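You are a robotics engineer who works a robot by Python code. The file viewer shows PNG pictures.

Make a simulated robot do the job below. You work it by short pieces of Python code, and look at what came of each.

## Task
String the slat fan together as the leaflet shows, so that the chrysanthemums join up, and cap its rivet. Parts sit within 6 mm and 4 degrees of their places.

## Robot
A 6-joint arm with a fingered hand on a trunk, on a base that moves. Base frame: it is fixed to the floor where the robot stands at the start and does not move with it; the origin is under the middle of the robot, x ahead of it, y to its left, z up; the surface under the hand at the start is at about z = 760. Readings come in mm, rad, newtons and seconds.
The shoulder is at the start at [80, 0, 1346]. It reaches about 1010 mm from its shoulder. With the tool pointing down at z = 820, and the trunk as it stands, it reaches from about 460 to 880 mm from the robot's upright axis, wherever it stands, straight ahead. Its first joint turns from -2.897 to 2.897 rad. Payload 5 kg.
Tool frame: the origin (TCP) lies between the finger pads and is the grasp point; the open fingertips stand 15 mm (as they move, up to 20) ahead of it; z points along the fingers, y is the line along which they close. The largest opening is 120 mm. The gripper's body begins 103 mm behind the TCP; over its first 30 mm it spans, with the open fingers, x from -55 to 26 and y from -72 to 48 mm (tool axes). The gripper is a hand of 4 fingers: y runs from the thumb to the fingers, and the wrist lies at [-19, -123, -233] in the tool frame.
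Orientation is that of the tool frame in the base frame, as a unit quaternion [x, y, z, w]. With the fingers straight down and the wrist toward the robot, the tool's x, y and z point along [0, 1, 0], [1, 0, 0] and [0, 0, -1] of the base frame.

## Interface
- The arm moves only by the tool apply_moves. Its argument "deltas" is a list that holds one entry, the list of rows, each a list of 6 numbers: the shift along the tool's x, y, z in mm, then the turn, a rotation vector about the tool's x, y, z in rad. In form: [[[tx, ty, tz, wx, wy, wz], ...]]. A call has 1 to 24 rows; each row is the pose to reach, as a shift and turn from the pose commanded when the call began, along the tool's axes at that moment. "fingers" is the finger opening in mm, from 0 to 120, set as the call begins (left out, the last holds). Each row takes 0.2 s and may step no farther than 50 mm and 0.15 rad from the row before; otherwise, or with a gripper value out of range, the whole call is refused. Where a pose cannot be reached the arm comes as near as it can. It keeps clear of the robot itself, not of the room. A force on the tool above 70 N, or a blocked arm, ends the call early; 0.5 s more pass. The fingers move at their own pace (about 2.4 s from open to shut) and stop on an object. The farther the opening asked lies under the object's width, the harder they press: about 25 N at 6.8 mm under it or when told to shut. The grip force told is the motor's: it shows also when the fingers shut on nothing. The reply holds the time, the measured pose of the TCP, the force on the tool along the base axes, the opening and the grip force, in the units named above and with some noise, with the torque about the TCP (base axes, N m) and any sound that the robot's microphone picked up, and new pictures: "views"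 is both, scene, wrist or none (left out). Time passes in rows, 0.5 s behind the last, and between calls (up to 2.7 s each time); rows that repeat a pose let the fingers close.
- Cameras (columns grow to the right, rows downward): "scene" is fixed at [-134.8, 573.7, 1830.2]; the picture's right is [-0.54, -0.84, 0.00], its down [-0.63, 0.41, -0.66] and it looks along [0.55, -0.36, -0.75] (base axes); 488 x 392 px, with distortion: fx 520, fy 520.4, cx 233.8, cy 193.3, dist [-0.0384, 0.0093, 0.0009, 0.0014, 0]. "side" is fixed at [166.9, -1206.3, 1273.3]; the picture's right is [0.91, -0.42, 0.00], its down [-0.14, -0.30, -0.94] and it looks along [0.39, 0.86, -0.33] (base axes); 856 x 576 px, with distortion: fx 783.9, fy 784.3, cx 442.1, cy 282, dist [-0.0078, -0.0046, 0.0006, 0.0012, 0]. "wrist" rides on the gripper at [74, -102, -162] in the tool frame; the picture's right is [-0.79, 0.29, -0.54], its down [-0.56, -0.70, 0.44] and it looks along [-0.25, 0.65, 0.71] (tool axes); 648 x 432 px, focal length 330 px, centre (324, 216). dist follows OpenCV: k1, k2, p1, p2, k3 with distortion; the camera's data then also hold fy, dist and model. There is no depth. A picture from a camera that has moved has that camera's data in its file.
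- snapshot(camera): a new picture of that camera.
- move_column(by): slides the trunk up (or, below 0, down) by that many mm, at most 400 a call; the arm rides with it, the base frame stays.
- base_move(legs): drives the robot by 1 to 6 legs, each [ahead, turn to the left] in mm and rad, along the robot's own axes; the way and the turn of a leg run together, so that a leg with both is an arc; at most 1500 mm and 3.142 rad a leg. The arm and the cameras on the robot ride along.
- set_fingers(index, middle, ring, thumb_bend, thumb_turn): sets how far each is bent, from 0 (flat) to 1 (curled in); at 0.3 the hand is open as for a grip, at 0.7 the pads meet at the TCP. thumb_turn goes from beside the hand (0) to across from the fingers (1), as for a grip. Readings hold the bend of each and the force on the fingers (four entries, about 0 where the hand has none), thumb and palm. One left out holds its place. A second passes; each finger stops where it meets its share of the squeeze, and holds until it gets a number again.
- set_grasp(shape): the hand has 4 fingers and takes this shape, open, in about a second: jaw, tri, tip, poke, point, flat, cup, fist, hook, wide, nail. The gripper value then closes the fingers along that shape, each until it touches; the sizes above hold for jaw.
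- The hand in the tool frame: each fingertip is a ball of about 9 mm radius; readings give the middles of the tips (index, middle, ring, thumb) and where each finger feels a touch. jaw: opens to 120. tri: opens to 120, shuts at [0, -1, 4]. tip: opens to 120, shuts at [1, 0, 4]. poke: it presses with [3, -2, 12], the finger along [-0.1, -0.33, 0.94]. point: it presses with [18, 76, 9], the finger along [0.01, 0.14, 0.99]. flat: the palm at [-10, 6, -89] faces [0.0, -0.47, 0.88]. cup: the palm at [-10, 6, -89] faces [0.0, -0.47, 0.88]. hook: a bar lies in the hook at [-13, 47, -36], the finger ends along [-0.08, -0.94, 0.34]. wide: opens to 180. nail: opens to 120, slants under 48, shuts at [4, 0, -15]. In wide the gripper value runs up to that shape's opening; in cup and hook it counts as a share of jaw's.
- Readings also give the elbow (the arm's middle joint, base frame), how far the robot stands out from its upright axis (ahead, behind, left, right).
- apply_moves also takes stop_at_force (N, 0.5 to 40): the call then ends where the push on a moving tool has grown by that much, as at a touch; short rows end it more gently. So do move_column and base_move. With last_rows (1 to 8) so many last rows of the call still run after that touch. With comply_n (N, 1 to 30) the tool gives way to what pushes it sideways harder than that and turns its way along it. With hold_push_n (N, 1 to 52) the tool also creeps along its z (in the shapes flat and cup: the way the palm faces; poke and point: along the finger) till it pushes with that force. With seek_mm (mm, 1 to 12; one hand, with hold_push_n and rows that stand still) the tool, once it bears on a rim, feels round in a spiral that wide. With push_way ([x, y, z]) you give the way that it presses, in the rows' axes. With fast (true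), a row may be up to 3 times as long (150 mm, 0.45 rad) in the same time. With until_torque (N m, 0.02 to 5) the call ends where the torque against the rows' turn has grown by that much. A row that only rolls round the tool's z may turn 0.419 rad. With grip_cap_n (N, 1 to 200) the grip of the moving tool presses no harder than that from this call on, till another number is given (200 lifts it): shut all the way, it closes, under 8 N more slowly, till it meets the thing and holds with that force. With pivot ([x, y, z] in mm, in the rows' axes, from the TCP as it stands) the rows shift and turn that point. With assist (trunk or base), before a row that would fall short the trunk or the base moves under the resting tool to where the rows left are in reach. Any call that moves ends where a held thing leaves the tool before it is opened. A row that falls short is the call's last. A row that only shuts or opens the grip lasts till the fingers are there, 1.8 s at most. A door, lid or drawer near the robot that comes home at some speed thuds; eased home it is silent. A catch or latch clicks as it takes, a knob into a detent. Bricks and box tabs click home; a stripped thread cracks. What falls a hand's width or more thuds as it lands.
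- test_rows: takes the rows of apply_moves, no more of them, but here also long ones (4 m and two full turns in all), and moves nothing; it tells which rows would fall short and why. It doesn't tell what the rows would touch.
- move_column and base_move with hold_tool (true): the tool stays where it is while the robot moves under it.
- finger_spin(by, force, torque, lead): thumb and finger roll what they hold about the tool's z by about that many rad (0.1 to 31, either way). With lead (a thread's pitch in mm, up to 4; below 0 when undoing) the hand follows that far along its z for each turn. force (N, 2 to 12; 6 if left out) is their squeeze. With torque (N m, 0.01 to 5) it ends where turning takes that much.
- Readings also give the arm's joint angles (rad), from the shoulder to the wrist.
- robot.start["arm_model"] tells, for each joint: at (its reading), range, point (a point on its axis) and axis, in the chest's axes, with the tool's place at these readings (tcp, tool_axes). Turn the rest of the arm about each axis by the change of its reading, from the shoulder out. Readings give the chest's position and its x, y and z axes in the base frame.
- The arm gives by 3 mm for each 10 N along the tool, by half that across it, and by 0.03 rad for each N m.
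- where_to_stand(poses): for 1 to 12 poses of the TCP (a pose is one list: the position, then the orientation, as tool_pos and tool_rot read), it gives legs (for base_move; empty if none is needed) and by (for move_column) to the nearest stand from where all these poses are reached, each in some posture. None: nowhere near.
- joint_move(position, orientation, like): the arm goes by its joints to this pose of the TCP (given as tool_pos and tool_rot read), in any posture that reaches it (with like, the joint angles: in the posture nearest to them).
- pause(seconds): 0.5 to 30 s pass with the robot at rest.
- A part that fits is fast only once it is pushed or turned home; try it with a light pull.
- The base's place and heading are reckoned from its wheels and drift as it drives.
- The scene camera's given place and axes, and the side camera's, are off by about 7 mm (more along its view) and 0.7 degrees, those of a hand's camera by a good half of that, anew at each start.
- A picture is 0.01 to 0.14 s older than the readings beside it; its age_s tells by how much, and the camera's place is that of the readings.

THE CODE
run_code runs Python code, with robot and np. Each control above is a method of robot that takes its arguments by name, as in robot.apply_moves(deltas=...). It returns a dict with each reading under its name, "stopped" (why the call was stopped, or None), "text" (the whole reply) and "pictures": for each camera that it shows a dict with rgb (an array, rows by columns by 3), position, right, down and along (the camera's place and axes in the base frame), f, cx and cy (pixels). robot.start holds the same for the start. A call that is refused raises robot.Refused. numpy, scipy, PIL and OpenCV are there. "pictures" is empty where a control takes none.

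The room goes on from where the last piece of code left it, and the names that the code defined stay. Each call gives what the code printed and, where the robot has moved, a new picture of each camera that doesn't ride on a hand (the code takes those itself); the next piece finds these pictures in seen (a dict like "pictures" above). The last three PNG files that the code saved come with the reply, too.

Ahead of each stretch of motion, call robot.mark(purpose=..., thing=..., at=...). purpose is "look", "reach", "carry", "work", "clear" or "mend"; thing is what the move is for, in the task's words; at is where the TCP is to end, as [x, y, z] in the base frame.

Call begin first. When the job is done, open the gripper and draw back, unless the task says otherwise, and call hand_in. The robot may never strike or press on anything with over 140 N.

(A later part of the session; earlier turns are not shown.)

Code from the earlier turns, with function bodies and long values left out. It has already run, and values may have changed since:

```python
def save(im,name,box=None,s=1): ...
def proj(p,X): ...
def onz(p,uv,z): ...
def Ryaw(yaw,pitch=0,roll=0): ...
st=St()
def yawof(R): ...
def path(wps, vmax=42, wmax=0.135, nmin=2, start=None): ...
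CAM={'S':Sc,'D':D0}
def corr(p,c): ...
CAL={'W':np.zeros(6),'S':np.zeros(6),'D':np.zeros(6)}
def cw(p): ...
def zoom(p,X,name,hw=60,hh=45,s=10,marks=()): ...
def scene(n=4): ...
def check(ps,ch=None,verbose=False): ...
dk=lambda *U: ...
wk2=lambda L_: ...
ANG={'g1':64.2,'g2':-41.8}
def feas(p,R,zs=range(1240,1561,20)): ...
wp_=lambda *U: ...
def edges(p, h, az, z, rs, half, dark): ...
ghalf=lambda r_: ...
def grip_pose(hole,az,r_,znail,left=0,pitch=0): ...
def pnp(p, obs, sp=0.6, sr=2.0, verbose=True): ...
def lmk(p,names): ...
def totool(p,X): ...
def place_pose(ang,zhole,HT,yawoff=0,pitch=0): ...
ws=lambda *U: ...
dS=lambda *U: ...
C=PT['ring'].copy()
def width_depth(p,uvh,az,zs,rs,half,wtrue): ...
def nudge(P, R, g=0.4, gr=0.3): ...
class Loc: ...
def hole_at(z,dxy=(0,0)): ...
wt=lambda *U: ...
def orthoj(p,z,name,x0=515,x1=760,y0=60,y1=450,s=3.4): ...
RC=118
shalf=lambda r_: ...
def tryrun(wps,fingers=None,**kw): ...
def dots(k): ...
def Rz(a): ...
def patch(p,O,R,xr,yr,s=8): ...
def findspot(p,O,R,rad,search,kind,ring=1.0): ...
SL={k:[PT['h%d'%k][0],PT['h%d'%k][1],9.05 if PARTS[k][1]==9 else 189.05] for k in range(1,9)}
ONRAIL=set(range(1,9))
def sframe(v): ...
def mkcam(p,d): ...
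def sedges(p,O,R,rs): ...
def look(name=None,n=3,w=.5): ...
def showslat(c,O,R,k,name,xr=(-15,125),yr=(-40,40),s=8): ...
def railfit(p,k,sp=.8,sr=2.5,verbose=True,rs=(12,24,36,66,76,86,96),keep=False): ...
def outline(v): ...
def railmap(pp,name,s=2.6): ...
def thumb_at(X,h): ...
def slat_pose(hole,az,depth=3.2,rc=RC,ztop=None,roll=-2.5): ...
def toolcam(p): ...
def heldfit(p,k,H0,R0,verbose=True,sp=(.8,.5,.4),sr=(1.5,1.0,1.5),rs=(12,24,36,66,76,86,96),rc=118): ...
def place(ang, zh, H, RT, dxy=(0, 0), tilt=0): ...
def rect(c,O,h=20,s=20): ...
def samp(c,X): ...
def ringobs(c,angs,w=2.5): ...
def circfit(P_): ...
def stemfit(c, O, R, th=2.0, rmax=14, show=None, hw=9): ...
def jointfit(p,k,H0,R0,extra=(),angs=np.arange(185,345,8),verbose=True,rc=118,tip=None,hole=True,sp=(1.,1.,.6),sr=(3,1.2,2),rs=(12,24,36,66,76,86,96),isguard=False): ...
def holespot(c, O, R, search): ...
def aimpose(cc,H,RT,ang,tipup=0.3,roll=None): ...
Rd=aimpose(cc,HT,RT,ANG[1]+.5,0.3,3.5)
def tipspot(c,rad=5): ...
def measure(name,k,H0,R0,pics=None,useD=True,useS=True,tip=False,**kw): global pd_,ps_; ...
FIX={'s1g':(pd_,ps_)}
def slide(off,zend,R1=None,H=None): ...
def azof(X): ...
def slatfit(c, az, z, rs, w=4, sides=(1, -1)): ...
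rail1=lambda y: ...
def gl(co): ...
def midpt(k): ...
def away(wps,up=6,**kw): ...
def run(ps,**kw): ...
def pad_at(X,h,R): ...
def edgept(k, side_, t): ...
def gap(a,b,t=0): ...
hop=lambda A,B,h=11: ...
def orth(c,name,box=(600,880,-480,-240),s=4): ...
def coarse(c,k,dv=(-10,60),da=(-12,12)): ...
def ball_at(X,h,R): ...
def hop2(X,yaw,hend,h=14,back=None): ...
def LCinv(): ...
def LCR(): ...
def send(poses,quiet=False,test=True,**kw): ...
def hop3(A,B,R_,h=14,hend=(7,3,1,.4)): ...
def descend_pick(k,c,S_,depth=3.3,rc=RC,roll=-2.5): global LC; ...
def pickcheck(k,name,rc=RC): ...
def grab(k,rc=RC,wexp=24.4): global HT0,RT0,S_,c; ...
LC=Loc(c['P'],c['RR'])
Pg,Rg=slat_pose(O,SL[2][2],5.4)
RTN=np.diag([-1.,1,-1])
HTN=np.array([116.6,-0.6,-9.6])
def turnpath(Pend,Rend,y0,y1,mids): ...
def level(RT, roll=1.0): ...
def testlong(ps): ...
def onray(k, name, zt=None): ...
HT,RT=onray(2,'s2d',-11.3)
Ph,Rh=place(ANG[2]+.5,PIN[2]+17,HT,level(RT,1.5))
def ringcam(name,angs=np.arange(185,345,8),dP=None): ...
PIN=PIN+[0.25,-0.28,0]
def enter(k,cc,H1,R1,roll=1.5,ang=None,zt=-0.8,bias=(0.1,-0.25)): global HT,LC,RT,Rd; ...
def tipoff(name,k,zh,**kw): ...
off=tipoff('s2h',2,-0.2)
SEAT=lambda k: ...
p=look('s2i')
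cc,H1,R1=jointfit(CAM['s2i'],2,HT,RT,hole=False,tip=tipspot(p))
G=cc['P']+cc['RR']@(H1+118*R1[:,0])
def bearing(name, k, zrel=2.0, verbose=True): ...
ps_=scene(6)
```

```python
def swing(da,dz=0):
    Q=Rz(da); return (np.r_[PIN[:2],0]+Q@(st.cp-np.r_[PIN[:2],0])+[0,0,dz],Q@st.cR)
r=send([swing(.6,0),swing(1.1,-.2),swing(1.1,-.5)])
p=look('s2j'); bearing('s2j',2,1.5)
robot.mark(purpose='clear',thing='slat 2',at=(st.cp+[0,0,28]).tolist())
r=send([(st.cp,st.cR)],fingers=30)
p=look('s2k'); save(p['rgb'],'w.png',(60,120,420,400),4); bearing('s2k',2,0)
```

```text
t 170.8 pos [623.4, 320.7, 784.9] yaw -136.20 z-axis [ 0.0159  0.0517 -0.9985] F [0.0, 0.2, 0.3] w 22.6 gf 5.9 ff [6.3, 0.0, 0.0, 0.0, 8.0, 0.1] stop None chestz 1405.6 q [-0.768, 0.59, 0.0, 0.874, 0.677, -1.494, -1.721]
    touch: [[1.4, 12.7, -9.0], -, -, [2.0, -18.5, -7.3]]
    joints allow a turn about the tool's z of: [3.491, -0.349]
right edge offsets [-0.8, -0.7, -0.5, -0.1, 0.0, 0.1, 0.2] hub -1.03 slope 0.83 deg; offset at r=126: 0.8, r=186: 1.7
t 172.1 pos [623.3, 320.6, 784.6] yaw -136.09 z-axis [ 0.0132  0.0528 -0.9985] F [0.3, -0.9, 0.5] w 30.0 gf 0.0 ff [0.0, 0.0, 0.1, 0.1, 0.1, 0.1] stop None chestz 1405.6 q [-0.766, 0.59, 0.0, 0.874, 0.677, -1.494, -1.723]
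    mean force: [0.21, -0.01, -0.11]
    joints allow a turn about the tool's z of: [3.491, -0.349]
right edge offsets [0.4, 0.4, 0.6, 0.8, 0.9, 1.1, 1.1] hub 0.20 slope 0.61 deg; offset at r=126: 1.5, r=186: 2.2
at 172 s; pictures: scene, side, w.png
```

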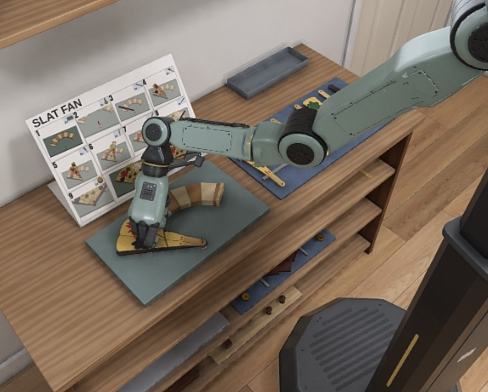

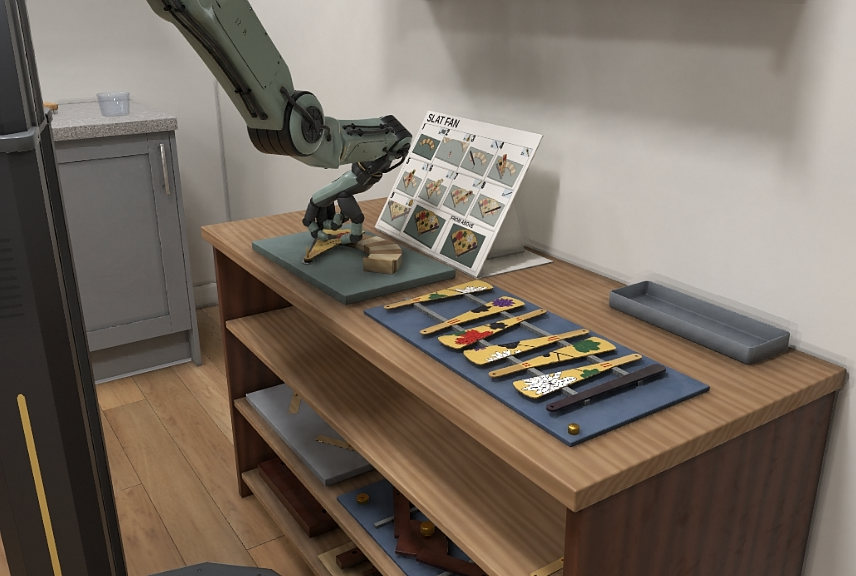

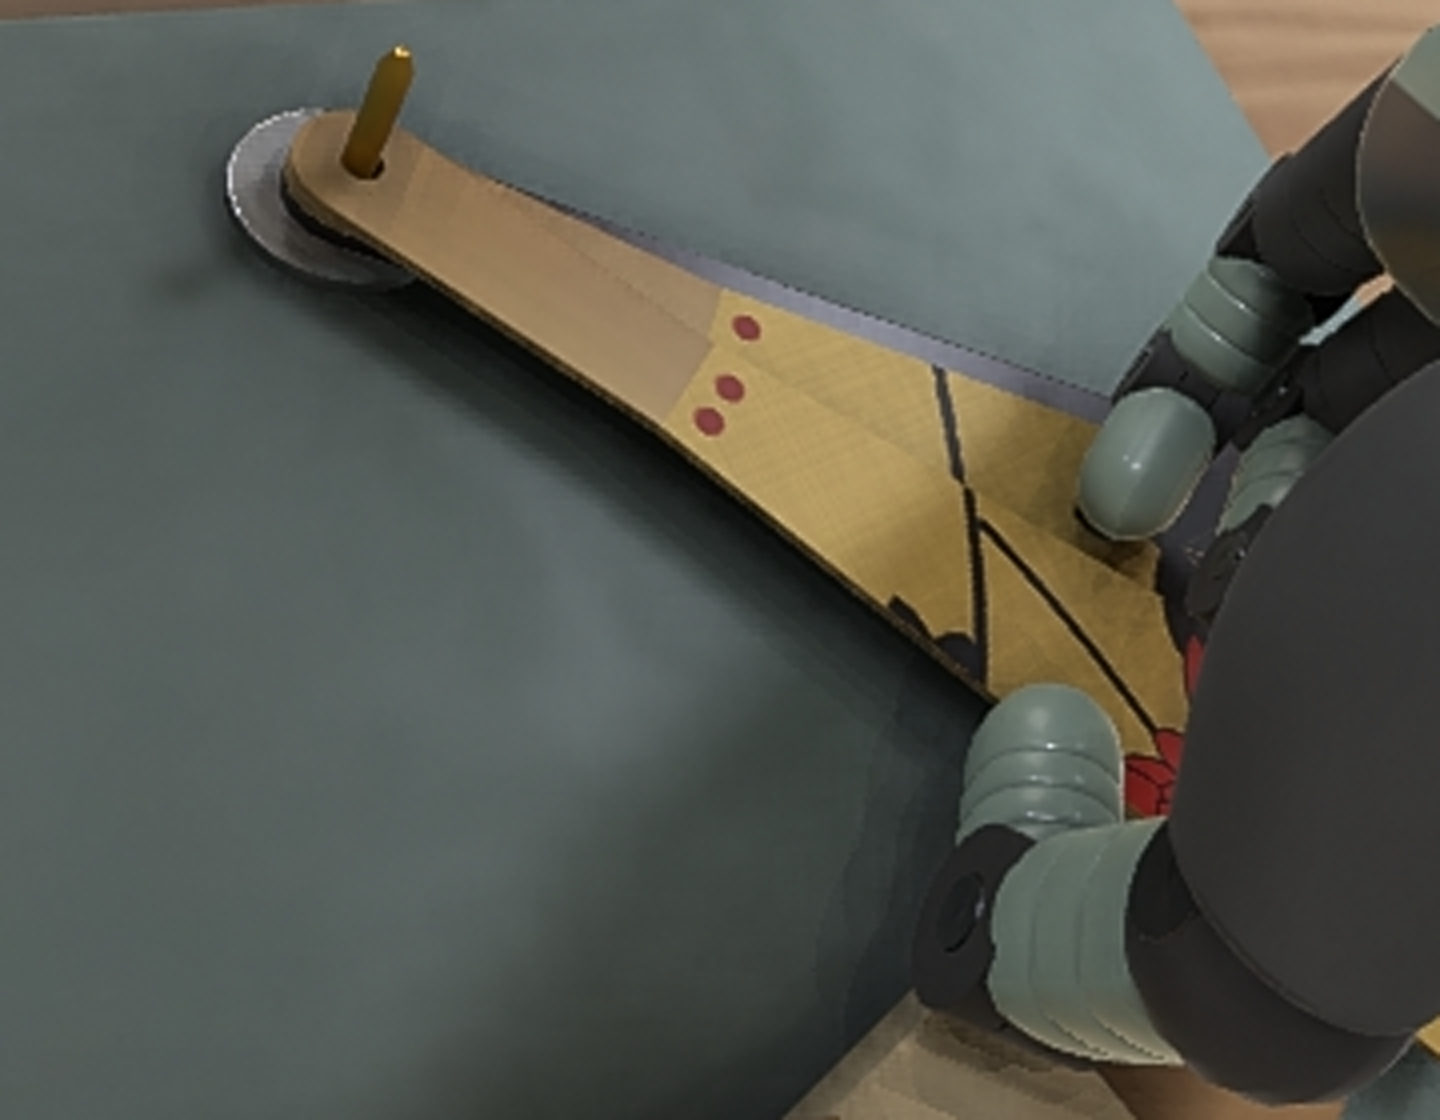

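```python
DEPTH=5.2; ROLLP=-2.2
def topick(k,mids,h=16,rc=RC):
    global Pg,Rg
    O,R=sframe(SL[k]); Pg,Rg=slat_pose(O,SL[k][2],DEPTH,rc,roll=ROLLP)
    wps=[(np.array(m[:3],float),Ryaw(*m[3:])) for m in mids]+[(Pg+[0,0,h+14],Rg),(Pg+[0,0,h],Rg)]
    ps=away(wps,vmax=46,wmax=.143); print('rows',len(ps)); check(ps); return ps
Pa=st.cp.copy()
ps=topick(3,[(Pa[0]+2,Pa[1]-14,824,219,0,-2),(648,170,842,152,0,-2),(668,35,838,88,0,-2),(698,-130,818,36,0,-2)])
robot.mark(purpose='reach',thing='slat 3',at=Pg.tolist())
r=run(ps,fingers=31)
p=look('s3a'); c,S_=railfit(CAM['s3a'],3,keep=True); showslat(c,*sframe(S_[3]),3,'sl.png',yr=(-55,55)); orthoj(scene(6),790,'j.png')
print(gap(8,3,-10)[1],st.r['fingertips'])
```

```text
rows 29
max err 0.0 qmin [-0.77 -0.13  0.89 -0.68 -1.66 -1.71] qmax [-0.24  0.59  2.02  0.68 -1.22  1.42]
t 175.7 pos [658.8, 102.7, 842.3] yaw 118.92 z-axis [ 0.029   0.0177 -0.9994] F [0.7, 0.4, -0.1] w 31.9 gf 0.1 ff [0.1, 0.0, 0.0, 0.0, 0.0, 0.1] stop None chestz 1405.6 q [-0.602, -0.091, 0.0, 1.995, -0.017, -1.223, 0.026]
    joints allow a turn about the tool's z of: [1.571, -1.745]
t 178.9 pos [712.5, -204.3, 785.2] yaw 14.02 z-axis [ 0.0086 -0.0372 -0.9993] F [0.9, -0.8, -0.1] w 31.9 gf 0.1 ff [0.0, 0.0, 0.0, 0.0, 0.1, 0.0] stop None chestz 1405.6 q [-0.236, 0.056, 0.0, 1.663, -0.684, -1.637, 1.415]
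    joints allow a turn about the tool's z of: [0.698, -3.316]
railfit d [-0.33 -0.28 -0.8   0.99  1.36 -1.52] sd [0.32 0.42 0.32] cost 23.0 obs {3: 4, 7: 8, 8: 8} edges 12 slat [ 825.09 -174.85  194.06] [0.04 0.38 0.19] P-cmd [ 0.3 -0.8  0.6] [0.05 0.11 0.02]
31.446063497313506 [[2.6, 24.7, -15.7], [-10.7, -3.8, -56.0], [-32.7, -9.0, -65.4], [3.2, -26.1, -16.5]]
at 179 s; pictures: scene, side, sl.png, j.png
```

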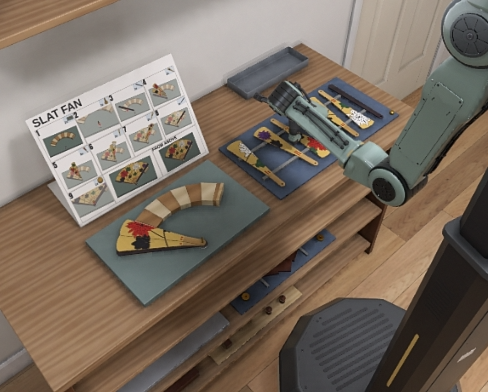

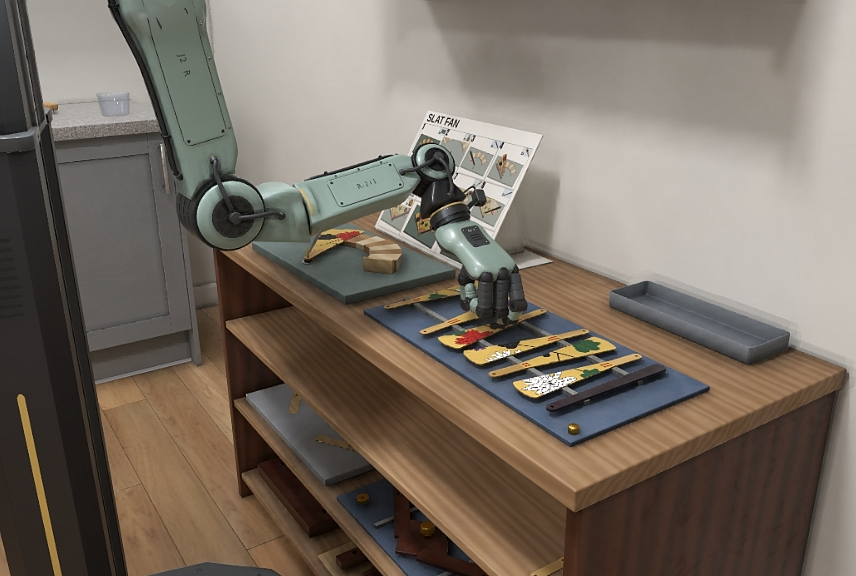

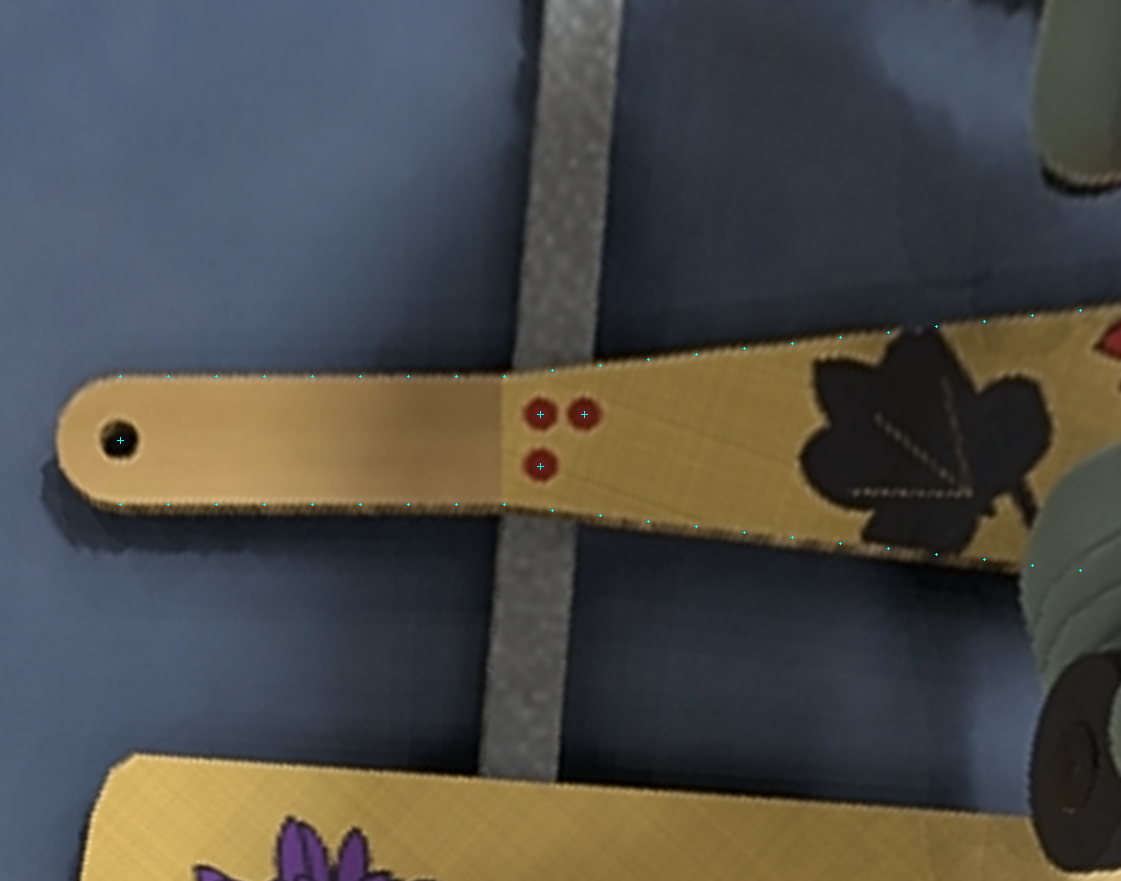

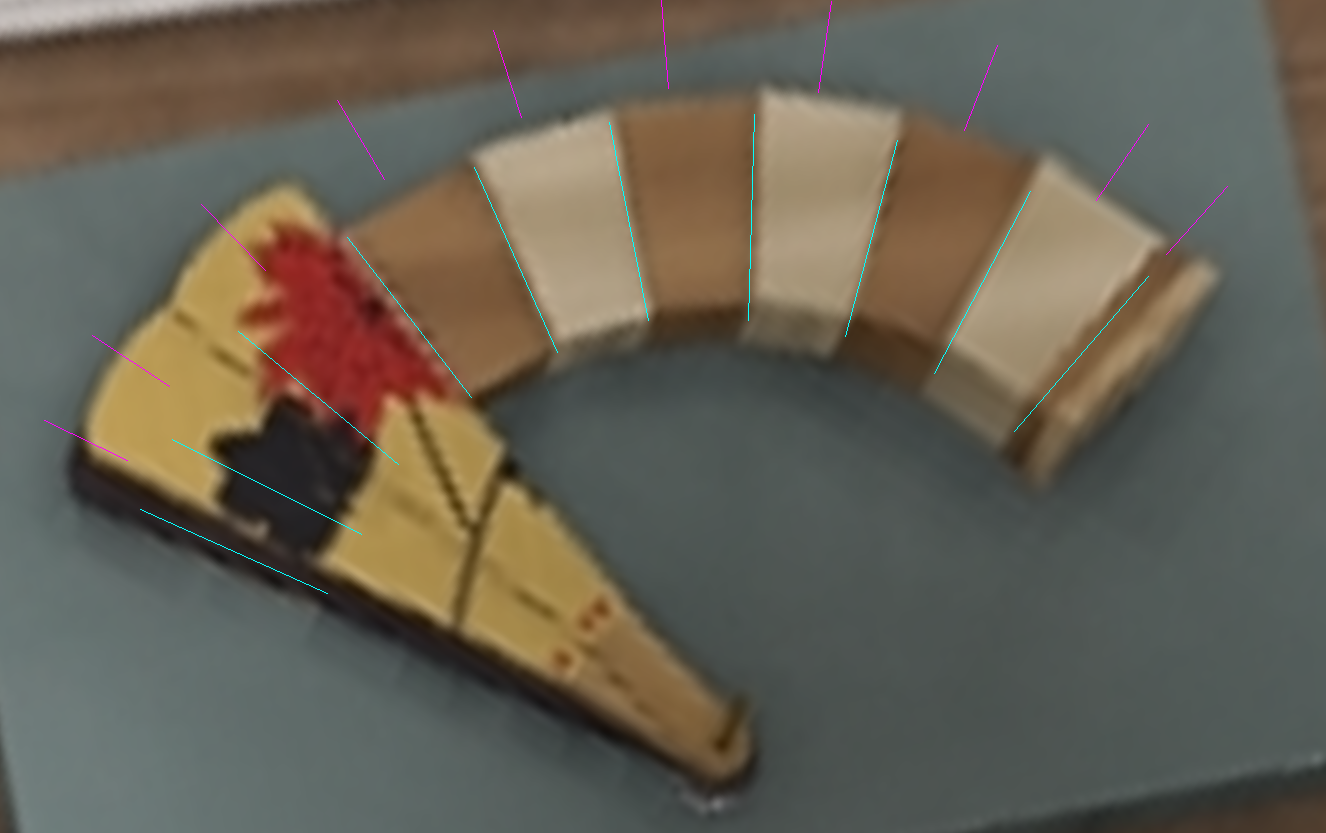

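```python
def descend_pick(k,c,S_,rc=RC,dy=0,depth=None):
    global LC
    nudge(c['P'],c['RR'],.7,.5); LC=Loc(c['P'],c['RR'])
    O,R=sframe(S_[k]); Pg,Rg=slat_pose(O,S_[k][2],DEPTH if depth is None else depth,rc,roll=ROLLP); Pg=Pg+dy*R[:,1]; dz=c['P'][2]-Pg[2]
    robot.mark(purpose='reach',thing='slat %d'%k,at=Pg.tolist())
    zs=list(np.linspace(dz-3,7,max(2,int(np.ceil((dz-10)/11))+1)))
    return send([LC(Pg+[0,0,z],Rg) for z in zs+[3.2,1.1,0]])
def grab(k,rc=RC,wexp=23.7):
    r=send([(st.cp,st.cR)],fingers=0,grip_cap_n=8); ff=r['finger forces']
    if not(abs(r['gripper_width']-wexp)<2.2 and ff[0]>2.5 and ff[4]>2.5): print('GRIP ODD'); save(look('odd')['rgb'],'w.png',(130,130,420,400),4); return False
    robot.mark(purpose='carry',thing='slat %d'%k,at=place(ANG[k]+.6,SEAT(k)+2,HTN,RTN)[0].tolist())
    Pa=st.cp.copy(); Ra=st.cR.copy(); r=send([(Pa+[0,0,z],Ra) for z in (2,7,15,23,28)]); ONRAIL.discard(k)
    p=look('s%dd'%k); save(p['rgb'],'w.png',None,2); return True
r=descend_pick(3,c,S_,dy=0.5)
c,S_,g=pickcheck(3,'s3b')
if g[2]<-10.6 and abs(g[1])<2 and r['finger forces'][0]<1.5 and r['finger forces'][4]<2.5:
    if grab(3): HT,RT,_=heldfit(CAM['s3d'],3,HTN,RTN,sp=(1,.8,.5),sr=(2,2,2))
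```

```text
t 180.1 pos [713.8, -204.7, 768.5] yaw 14.14 z-axis [ 0.0086 -0.0372 -0.9993] F [0.3, -0.4, 1.7] w 32.0 gf 0.1 ff [0.0, 0.0, 0.0, 0.0, 1.3, 0.0] stop None chestz 1405.6 q [-0.237, 0.058, 0.0, 1.613, -0.682, -1.597, 1.445]
    touch: [-, -, -, [1.5, -47.1, -12.5]]
    joints allow a turn about the tool's z of: [0.873, -3.491]
railfit d [-0.53  0.06 -0.34  1.39  0.98 -0.7 ] sd [0.23 0.33 0.27] cost 24.2 obs {3: 4, 7: 8, 8: 7} edges 12 slat [ 825.15 -174.89  194.07] [ 0.06 -0.03  0.01] P-cmd [ 0.4 -0.3  0.7] [0.09 0.16 0.01]
slat top at grip in tool [ -1.27  -0.13 -10.86] [2.6, 24.7, -15.7] [3.2, -26.1, -16.5]
t 181.2 pos [713.0, -203.9, 769.3] yaw 14.14 z-axis [ 0.0086 -0.0372 -0.9993] F [0.6, -0.6, 2.5] w 23.8 gf 4.9 ff [5.5, 0.0, 0.1, 0.0, 4.4, 0.1] stop None chestz 1405.6 q [-0.237, 0.056, 0.0, 1.616, -0.681, -1.599, 1.445]
    mean force: [-0.07, 0.06, 1.32]
    touch: [[2.1, 15.6, -7.8], -, -, [2.6, -16.4, -9.4]]
    joints allow a turn about the tool's z of: [0.873, -3.491]
t 182.7 pos [712.7, -203.6, 796.1] yaw 14.14 z-axis [ 0.0086 -0.0372 -0.9993] F [-0.1, 0.1, -0.3] w 23.7 gf 5.1 ff [6.3, 0.1, 0.0, 0.0, 6.8, 0.0] stop None chestz 1405.6 q [-0.237, 0.061, 0.0, 1.691, -0.684, -1.66, 1.395]
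    touch: [[1.2, 15.5, -8.5], -, -, [4.1, -16.6, -8.4]]
    joints allow a turn about the tool's z of: [0.698, -3.142]
heldfit [ 0.06 -0.13  0.01  3.77  1.57  0.93] cost 20.2 n 4 12 hole [116.48  -2.75 -12.78] px [150.27 161.56]
at 183 s; pictures: scene, side, w.png
```

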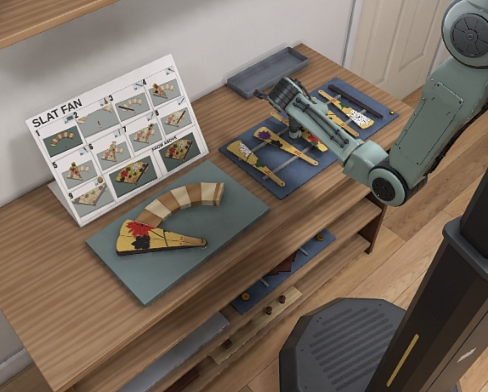

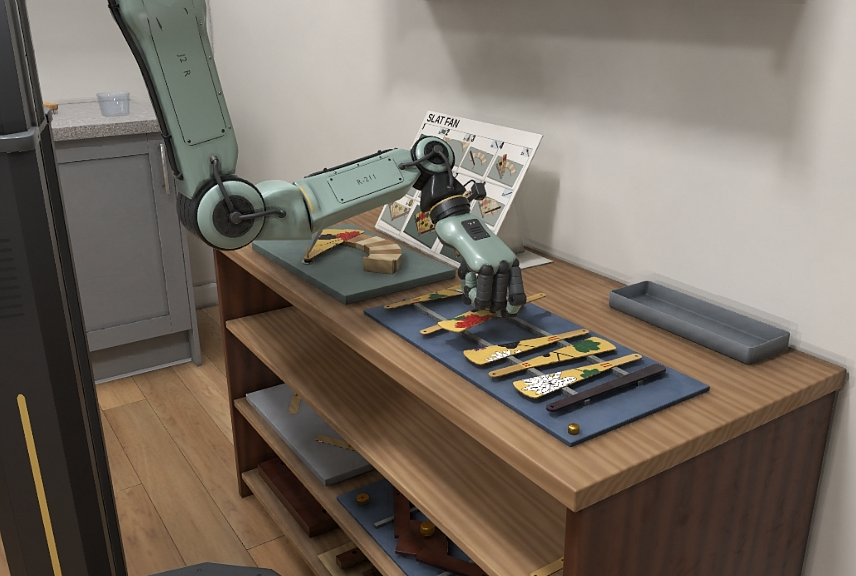

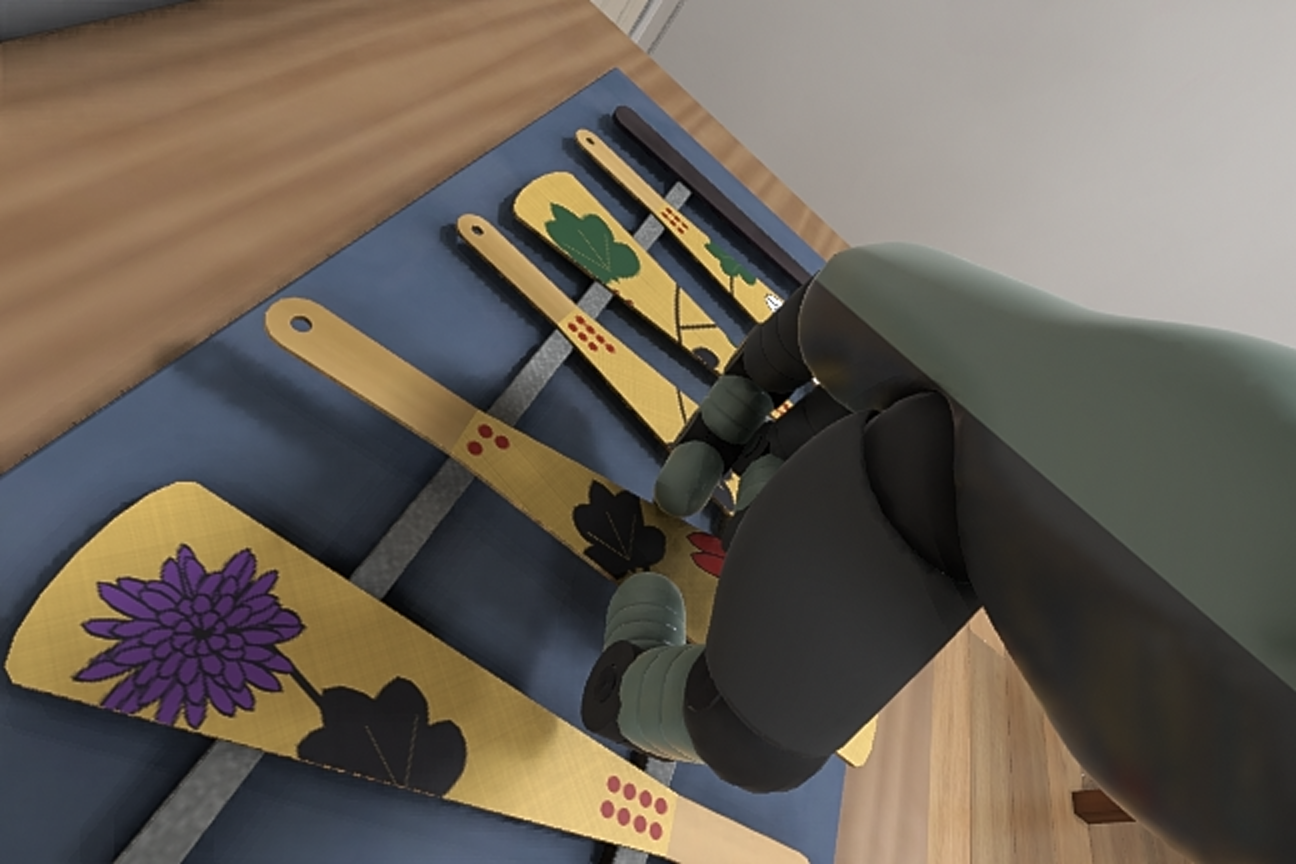

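```python
def carry(k,mids,h=17):
    global Ph,Rh
    Ph,Rh=place(ANG[k]+.9,PIN[2]+h,HT,level(RT,1.5))
    wps=[(np.array(m[:3],float),Ryaw(*m[3:])) for m in mids(Ph,yawof(Rh)%360)]+[(Ph,Rh)]
    ps=path(wps,vmax=44,wmax=.14); print('rows',len(ps)); check(ps); return ps
ps=carry(3,lambda P_,y_:[(702,-135,824,36,0,-2),(672,30,846,88,0,-2),(660,160,850,148,0,-2),(P_[0]+3,P_[1]-42,P_[2]+17,y_-15,0,-2)])
r=run(ps)
cc,H1,R1=measure('s3g',3,HT,RT,tip=True)
```

```text
rows 27
max err 0.0 qmin [-0.72 -0.13  1.16 -0.68 -1.65 -1.45] qmax [-0.26  0.49  2.04  0.66 -1.24  1.36]
t 185.9 pos [666.1, 93.5, 849.2] yaw 116.49 z-axis [ 0.0396  0.0108 -0.9992] F [1.2, -0.2, -0.1] w 23.7 gf 4.6 ff [6.6, 0.1, 0.0, 0.1, 7.6, 0.0] stop None chestz 1405.6 q [-0.59, -0.084, 0.0, 2.007, -0.044, -1.241, 0.051]
    touch: [[1.1, 15.0, -8.2], -, -, [3.5, -15.7, -8.4]]
    joints allow a turn about the tool's z of: [1.571, -1.745]
t 189.0 pos [639.0, 298.7, 821.3] yaw -149.28 z-axis [ 0.0133  0.0348 -0.9993] F [-0.5, -0.1, -0.4] w 23.7 gf 4.2 ff [6.7, 0.0, 0.0, 0.1, 8.4, 0.0] stop None chestz 1405.6 q [-0.719, 0.487, 0.0, 1.168, 0.661, -1.545, -1.45]
    touch: [[1.3, 14.9, -7.3], -, -, [4.1, -16.3, -8.7]]
    joints allow a turn about the tool's z of: [3.665, -0.873]
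joint [-0.07 -0.04  0.   -2.    0.5   0.3  -0.62 -0.15  0.14  0.    0.72 -0.16] cost 4.8 n 4 5 20
  hole in tool [116.51  -3.46 -13.79] hole-PIN [ 0.2  -0.49 18.64] az 32.03 pitch(tip up) -0.36 roll(left up) 3.11 P-cmd [-0.09  0.15  0.9 ] extra res []
   side [-0.94  0.9   1.04 87.3  -9.5 ] 4.1
   scene [-0.11  0.99  1.13 76.23 -2.48] 2.4
joint [-0.09 -0.2   0.17 -1.9   0.2   0.06 -1.38  0.31 -1.29 -1.02 -1.14 -0.77] cost 11.6 n 4 5 20
  hole in tool [116.54  -3.11 -13.34] hole-PIN [-0.82  0.34 16.65] az 31.74 pitch(tip up) -0.01 roll(left up) 3.11 P-cmd [-0.85  0.62 -0.54] extra res [[0.38, 0.03], [0.07, -0.06]]
at 189 s; pictures: scene, side, z.png
```

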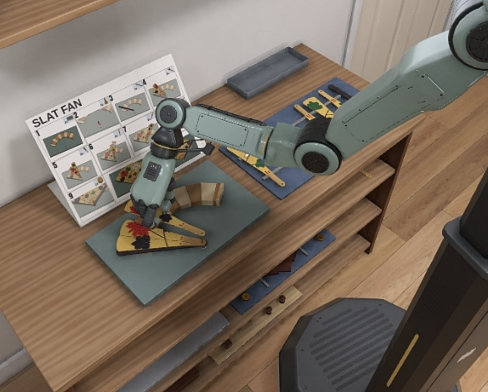

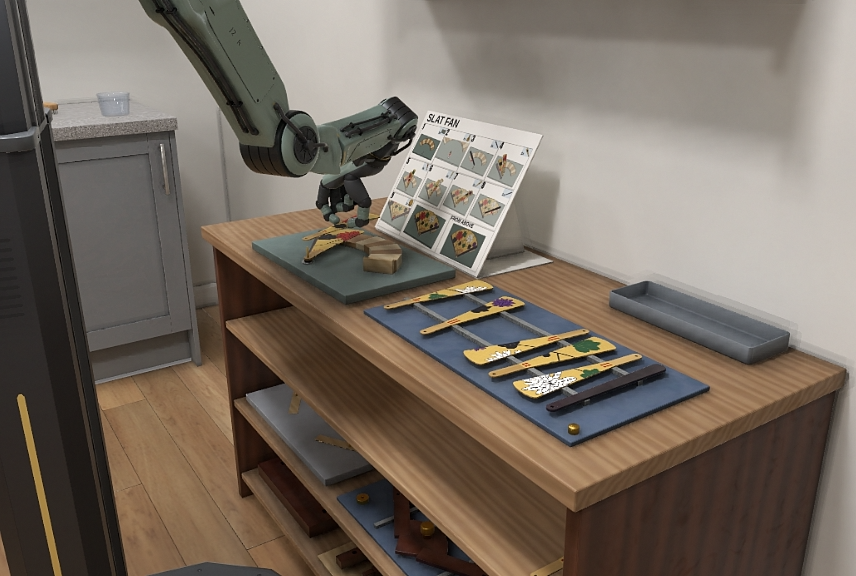

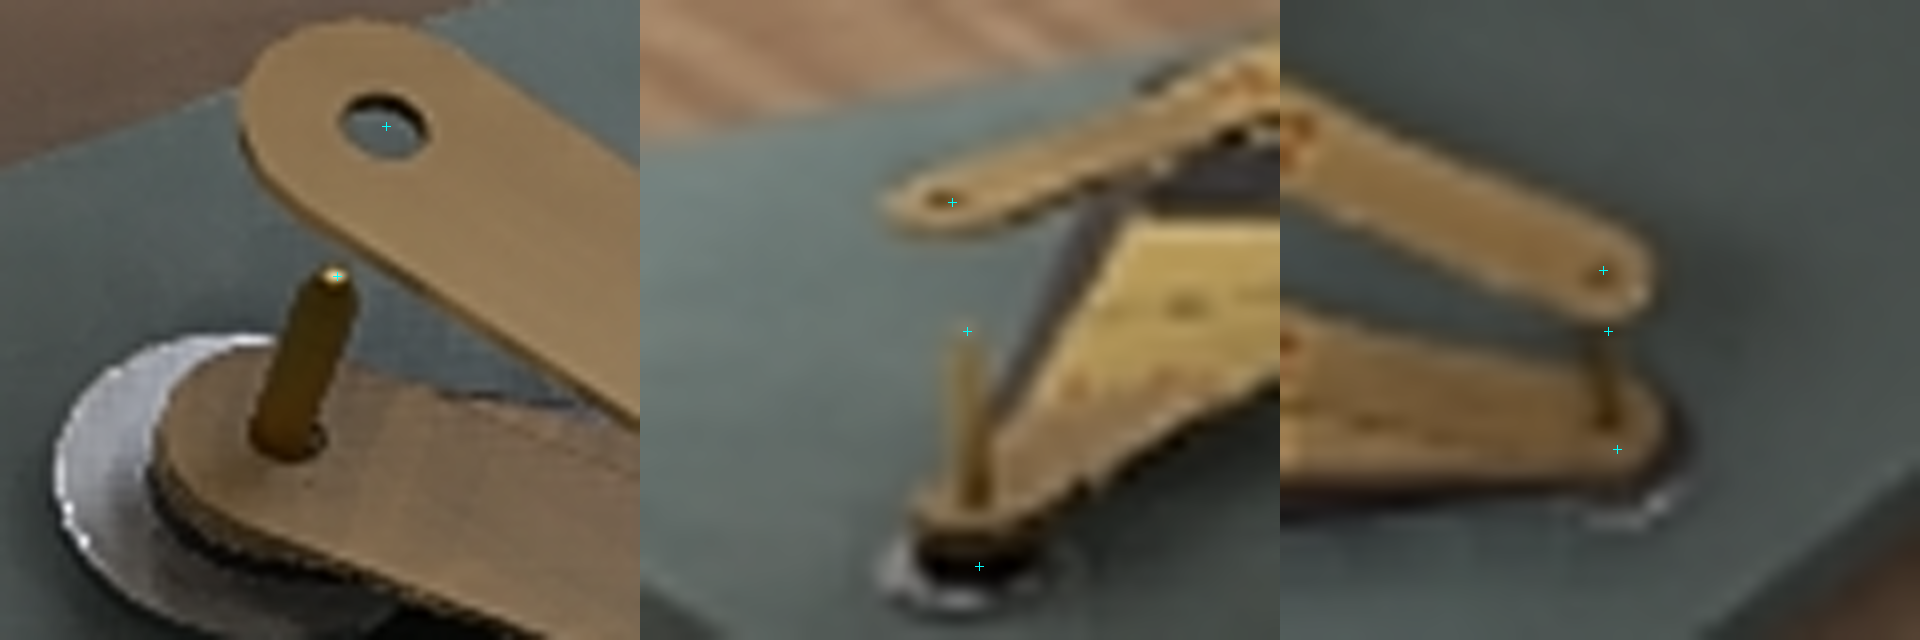

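```python
r=enter(3,cc,H1,R1,roll=2.5,ang=ANG[3]+.9,bias=(0,0))
p=look('s3h'); off=tipoff('s3h',3,-0.4); zoom(p,PIN,'z.png',30,25,14)
```

```text
t 190.3 pos [641.7, 297.7, 805.0] yaw -149.27 z-axis [ 0.0206  0.0306 -0.9993] F [-0.2, 0.3, -1.0] w 23.7 gf 4.5 ff [7.1, 0.0, 0.1, 0.0, 8.2, 0.1] stop None chestz 1405.6 q [-0.721, 0.49, 0.0, 1.112, 0.654, -1.501, -1.482]
    touch: [[1.4, 15.6, -7.5], -, -, [2.8, -15.8, -8.2]]
    joints allow a turn about the tool's z of: [3.491, -0.698]
joint [ 0.05 -0.14 -0.11  0.09  0.05 -0.22 -0.66  0.15  0.42  0.18  0.48 -0.42] cost 4.2 n 3 5 20
  hole in tool [116.5   -2.8  -13.34] hole-PIN [1.13 0.44 0.68] az 31.56 pitch(tip up) 0.14 roll(left up) 2.82 P-cmd [0.88 0.51 1.31] extra res []
off [ 0.51  0.9  -0.4 ] grip az 31.03 z 814.7
z.png box (118, 133) s 14
at 190 s; pictures: scene, side, z.png
```

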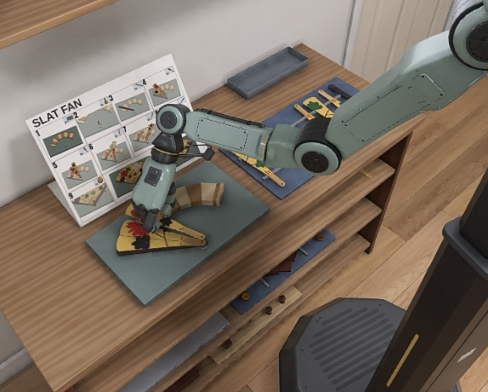

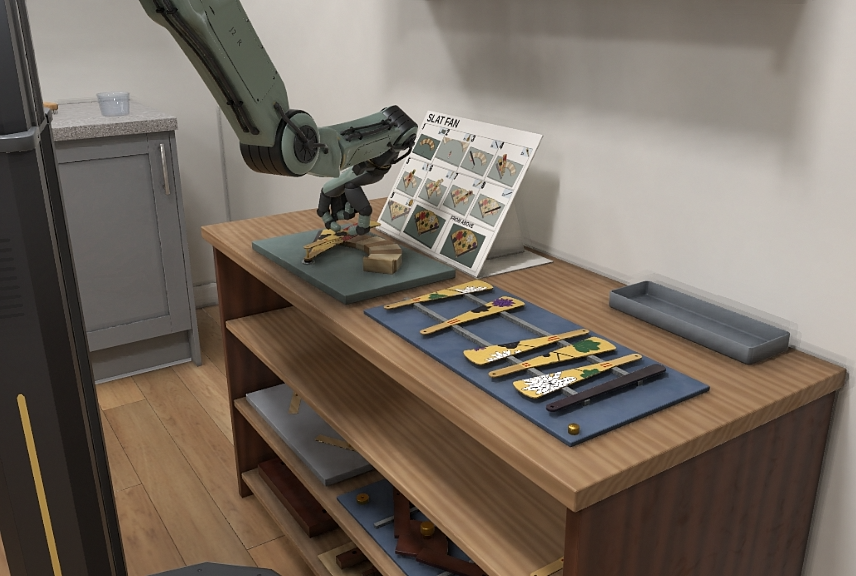

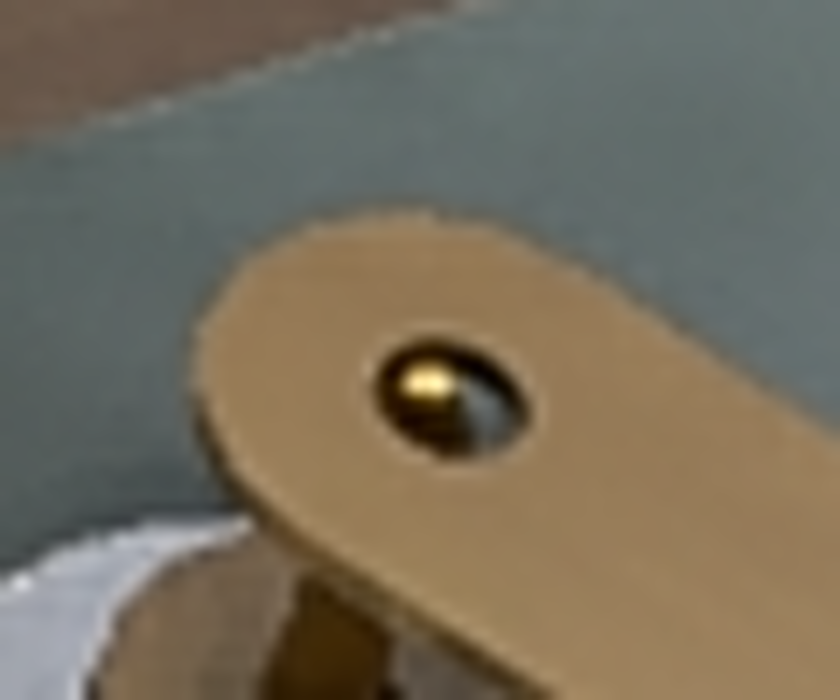

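```python
def seat(k,off,da=0.3,zrel=2.2):
    r=send(slide(off,SEAT(k)+zrel,Rz(da)@st.cR,HT))
    p=look('s%di'%k); save(p['rgb'],'w.png',(60,120,420,400),4); return bearing('s%di'%k,k,1.2)
def letgo(k,w=30):
    robot.mark(purpose='clear',thing='slat %d'%k,at=(st.cp+[0,0,28]).tolist())
    r=send([(st.cp,st.cR)],fingers=w); p=look('s%dk'%k); save(p['rgb'],'w2.png',(60,120,420,400),4); return bearing('s%dk'%k,k,0)
a_,b_=seat(3,off)
if .3<np.degrees(b_)<1.4 and a_+156*b_>.6: letgo(3)
```

```text
t 192.1 pos [639.6, 297.8, 786.5] yaw -148.69 z-axis [ 0.0185  0.0301 -0.9994] F [-0.7, -0.2, 0.3] w 23.7 gf 4.7 ff [6.8, 0.0, 0.0, 0.1, 8.3, 0.0] stop None chestz 1405.6 q [-0.721, 0.499, 0.0, 1.044, 0.658, -1.459, -1.524]
    touch: [[1.3, 14.8, -8.3], -, -, [4.0, -16.3, -7.7]]
    joints allow a turn about the tool's z of: [3.491, -0.698]
right edge offsets [0.8, 0.9, 1.0, 1.2, 1.2, 1.4, 1.4] hub 0.68 slope 0.48 deg; offset at r=126: 1.7, r=186: 2.2
t 193.4 pos [639.5, 297.7, 786.8] yaw -148.69 z-axis [ 0.0205  0.0307 -0.9993] F [-0.2, -0.3, -0.1] w 30.1 gf 0.0 ff [0.1, 0.1, 0.0, 0.0, 0.1, 0.0] stop None chestz 1405.6 q [-0.721, 0.497, 0.0, 1.045, 0.658, -1.459, -1.524]
    mean force: [-0.11, 0.13, -0.22]
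    joints allow a turn about the tool's z of: [3.491, -0.698]
right edge offsets [0.3, 0.4, 0.5, 0.7, 0.8, 1.0, 1.0] hub 0.14 slope 0.57 deg; offset at r=126: 1.4, r=186: 2.0
at 193 s; pictures: scene, side, w.png, w2.png
```

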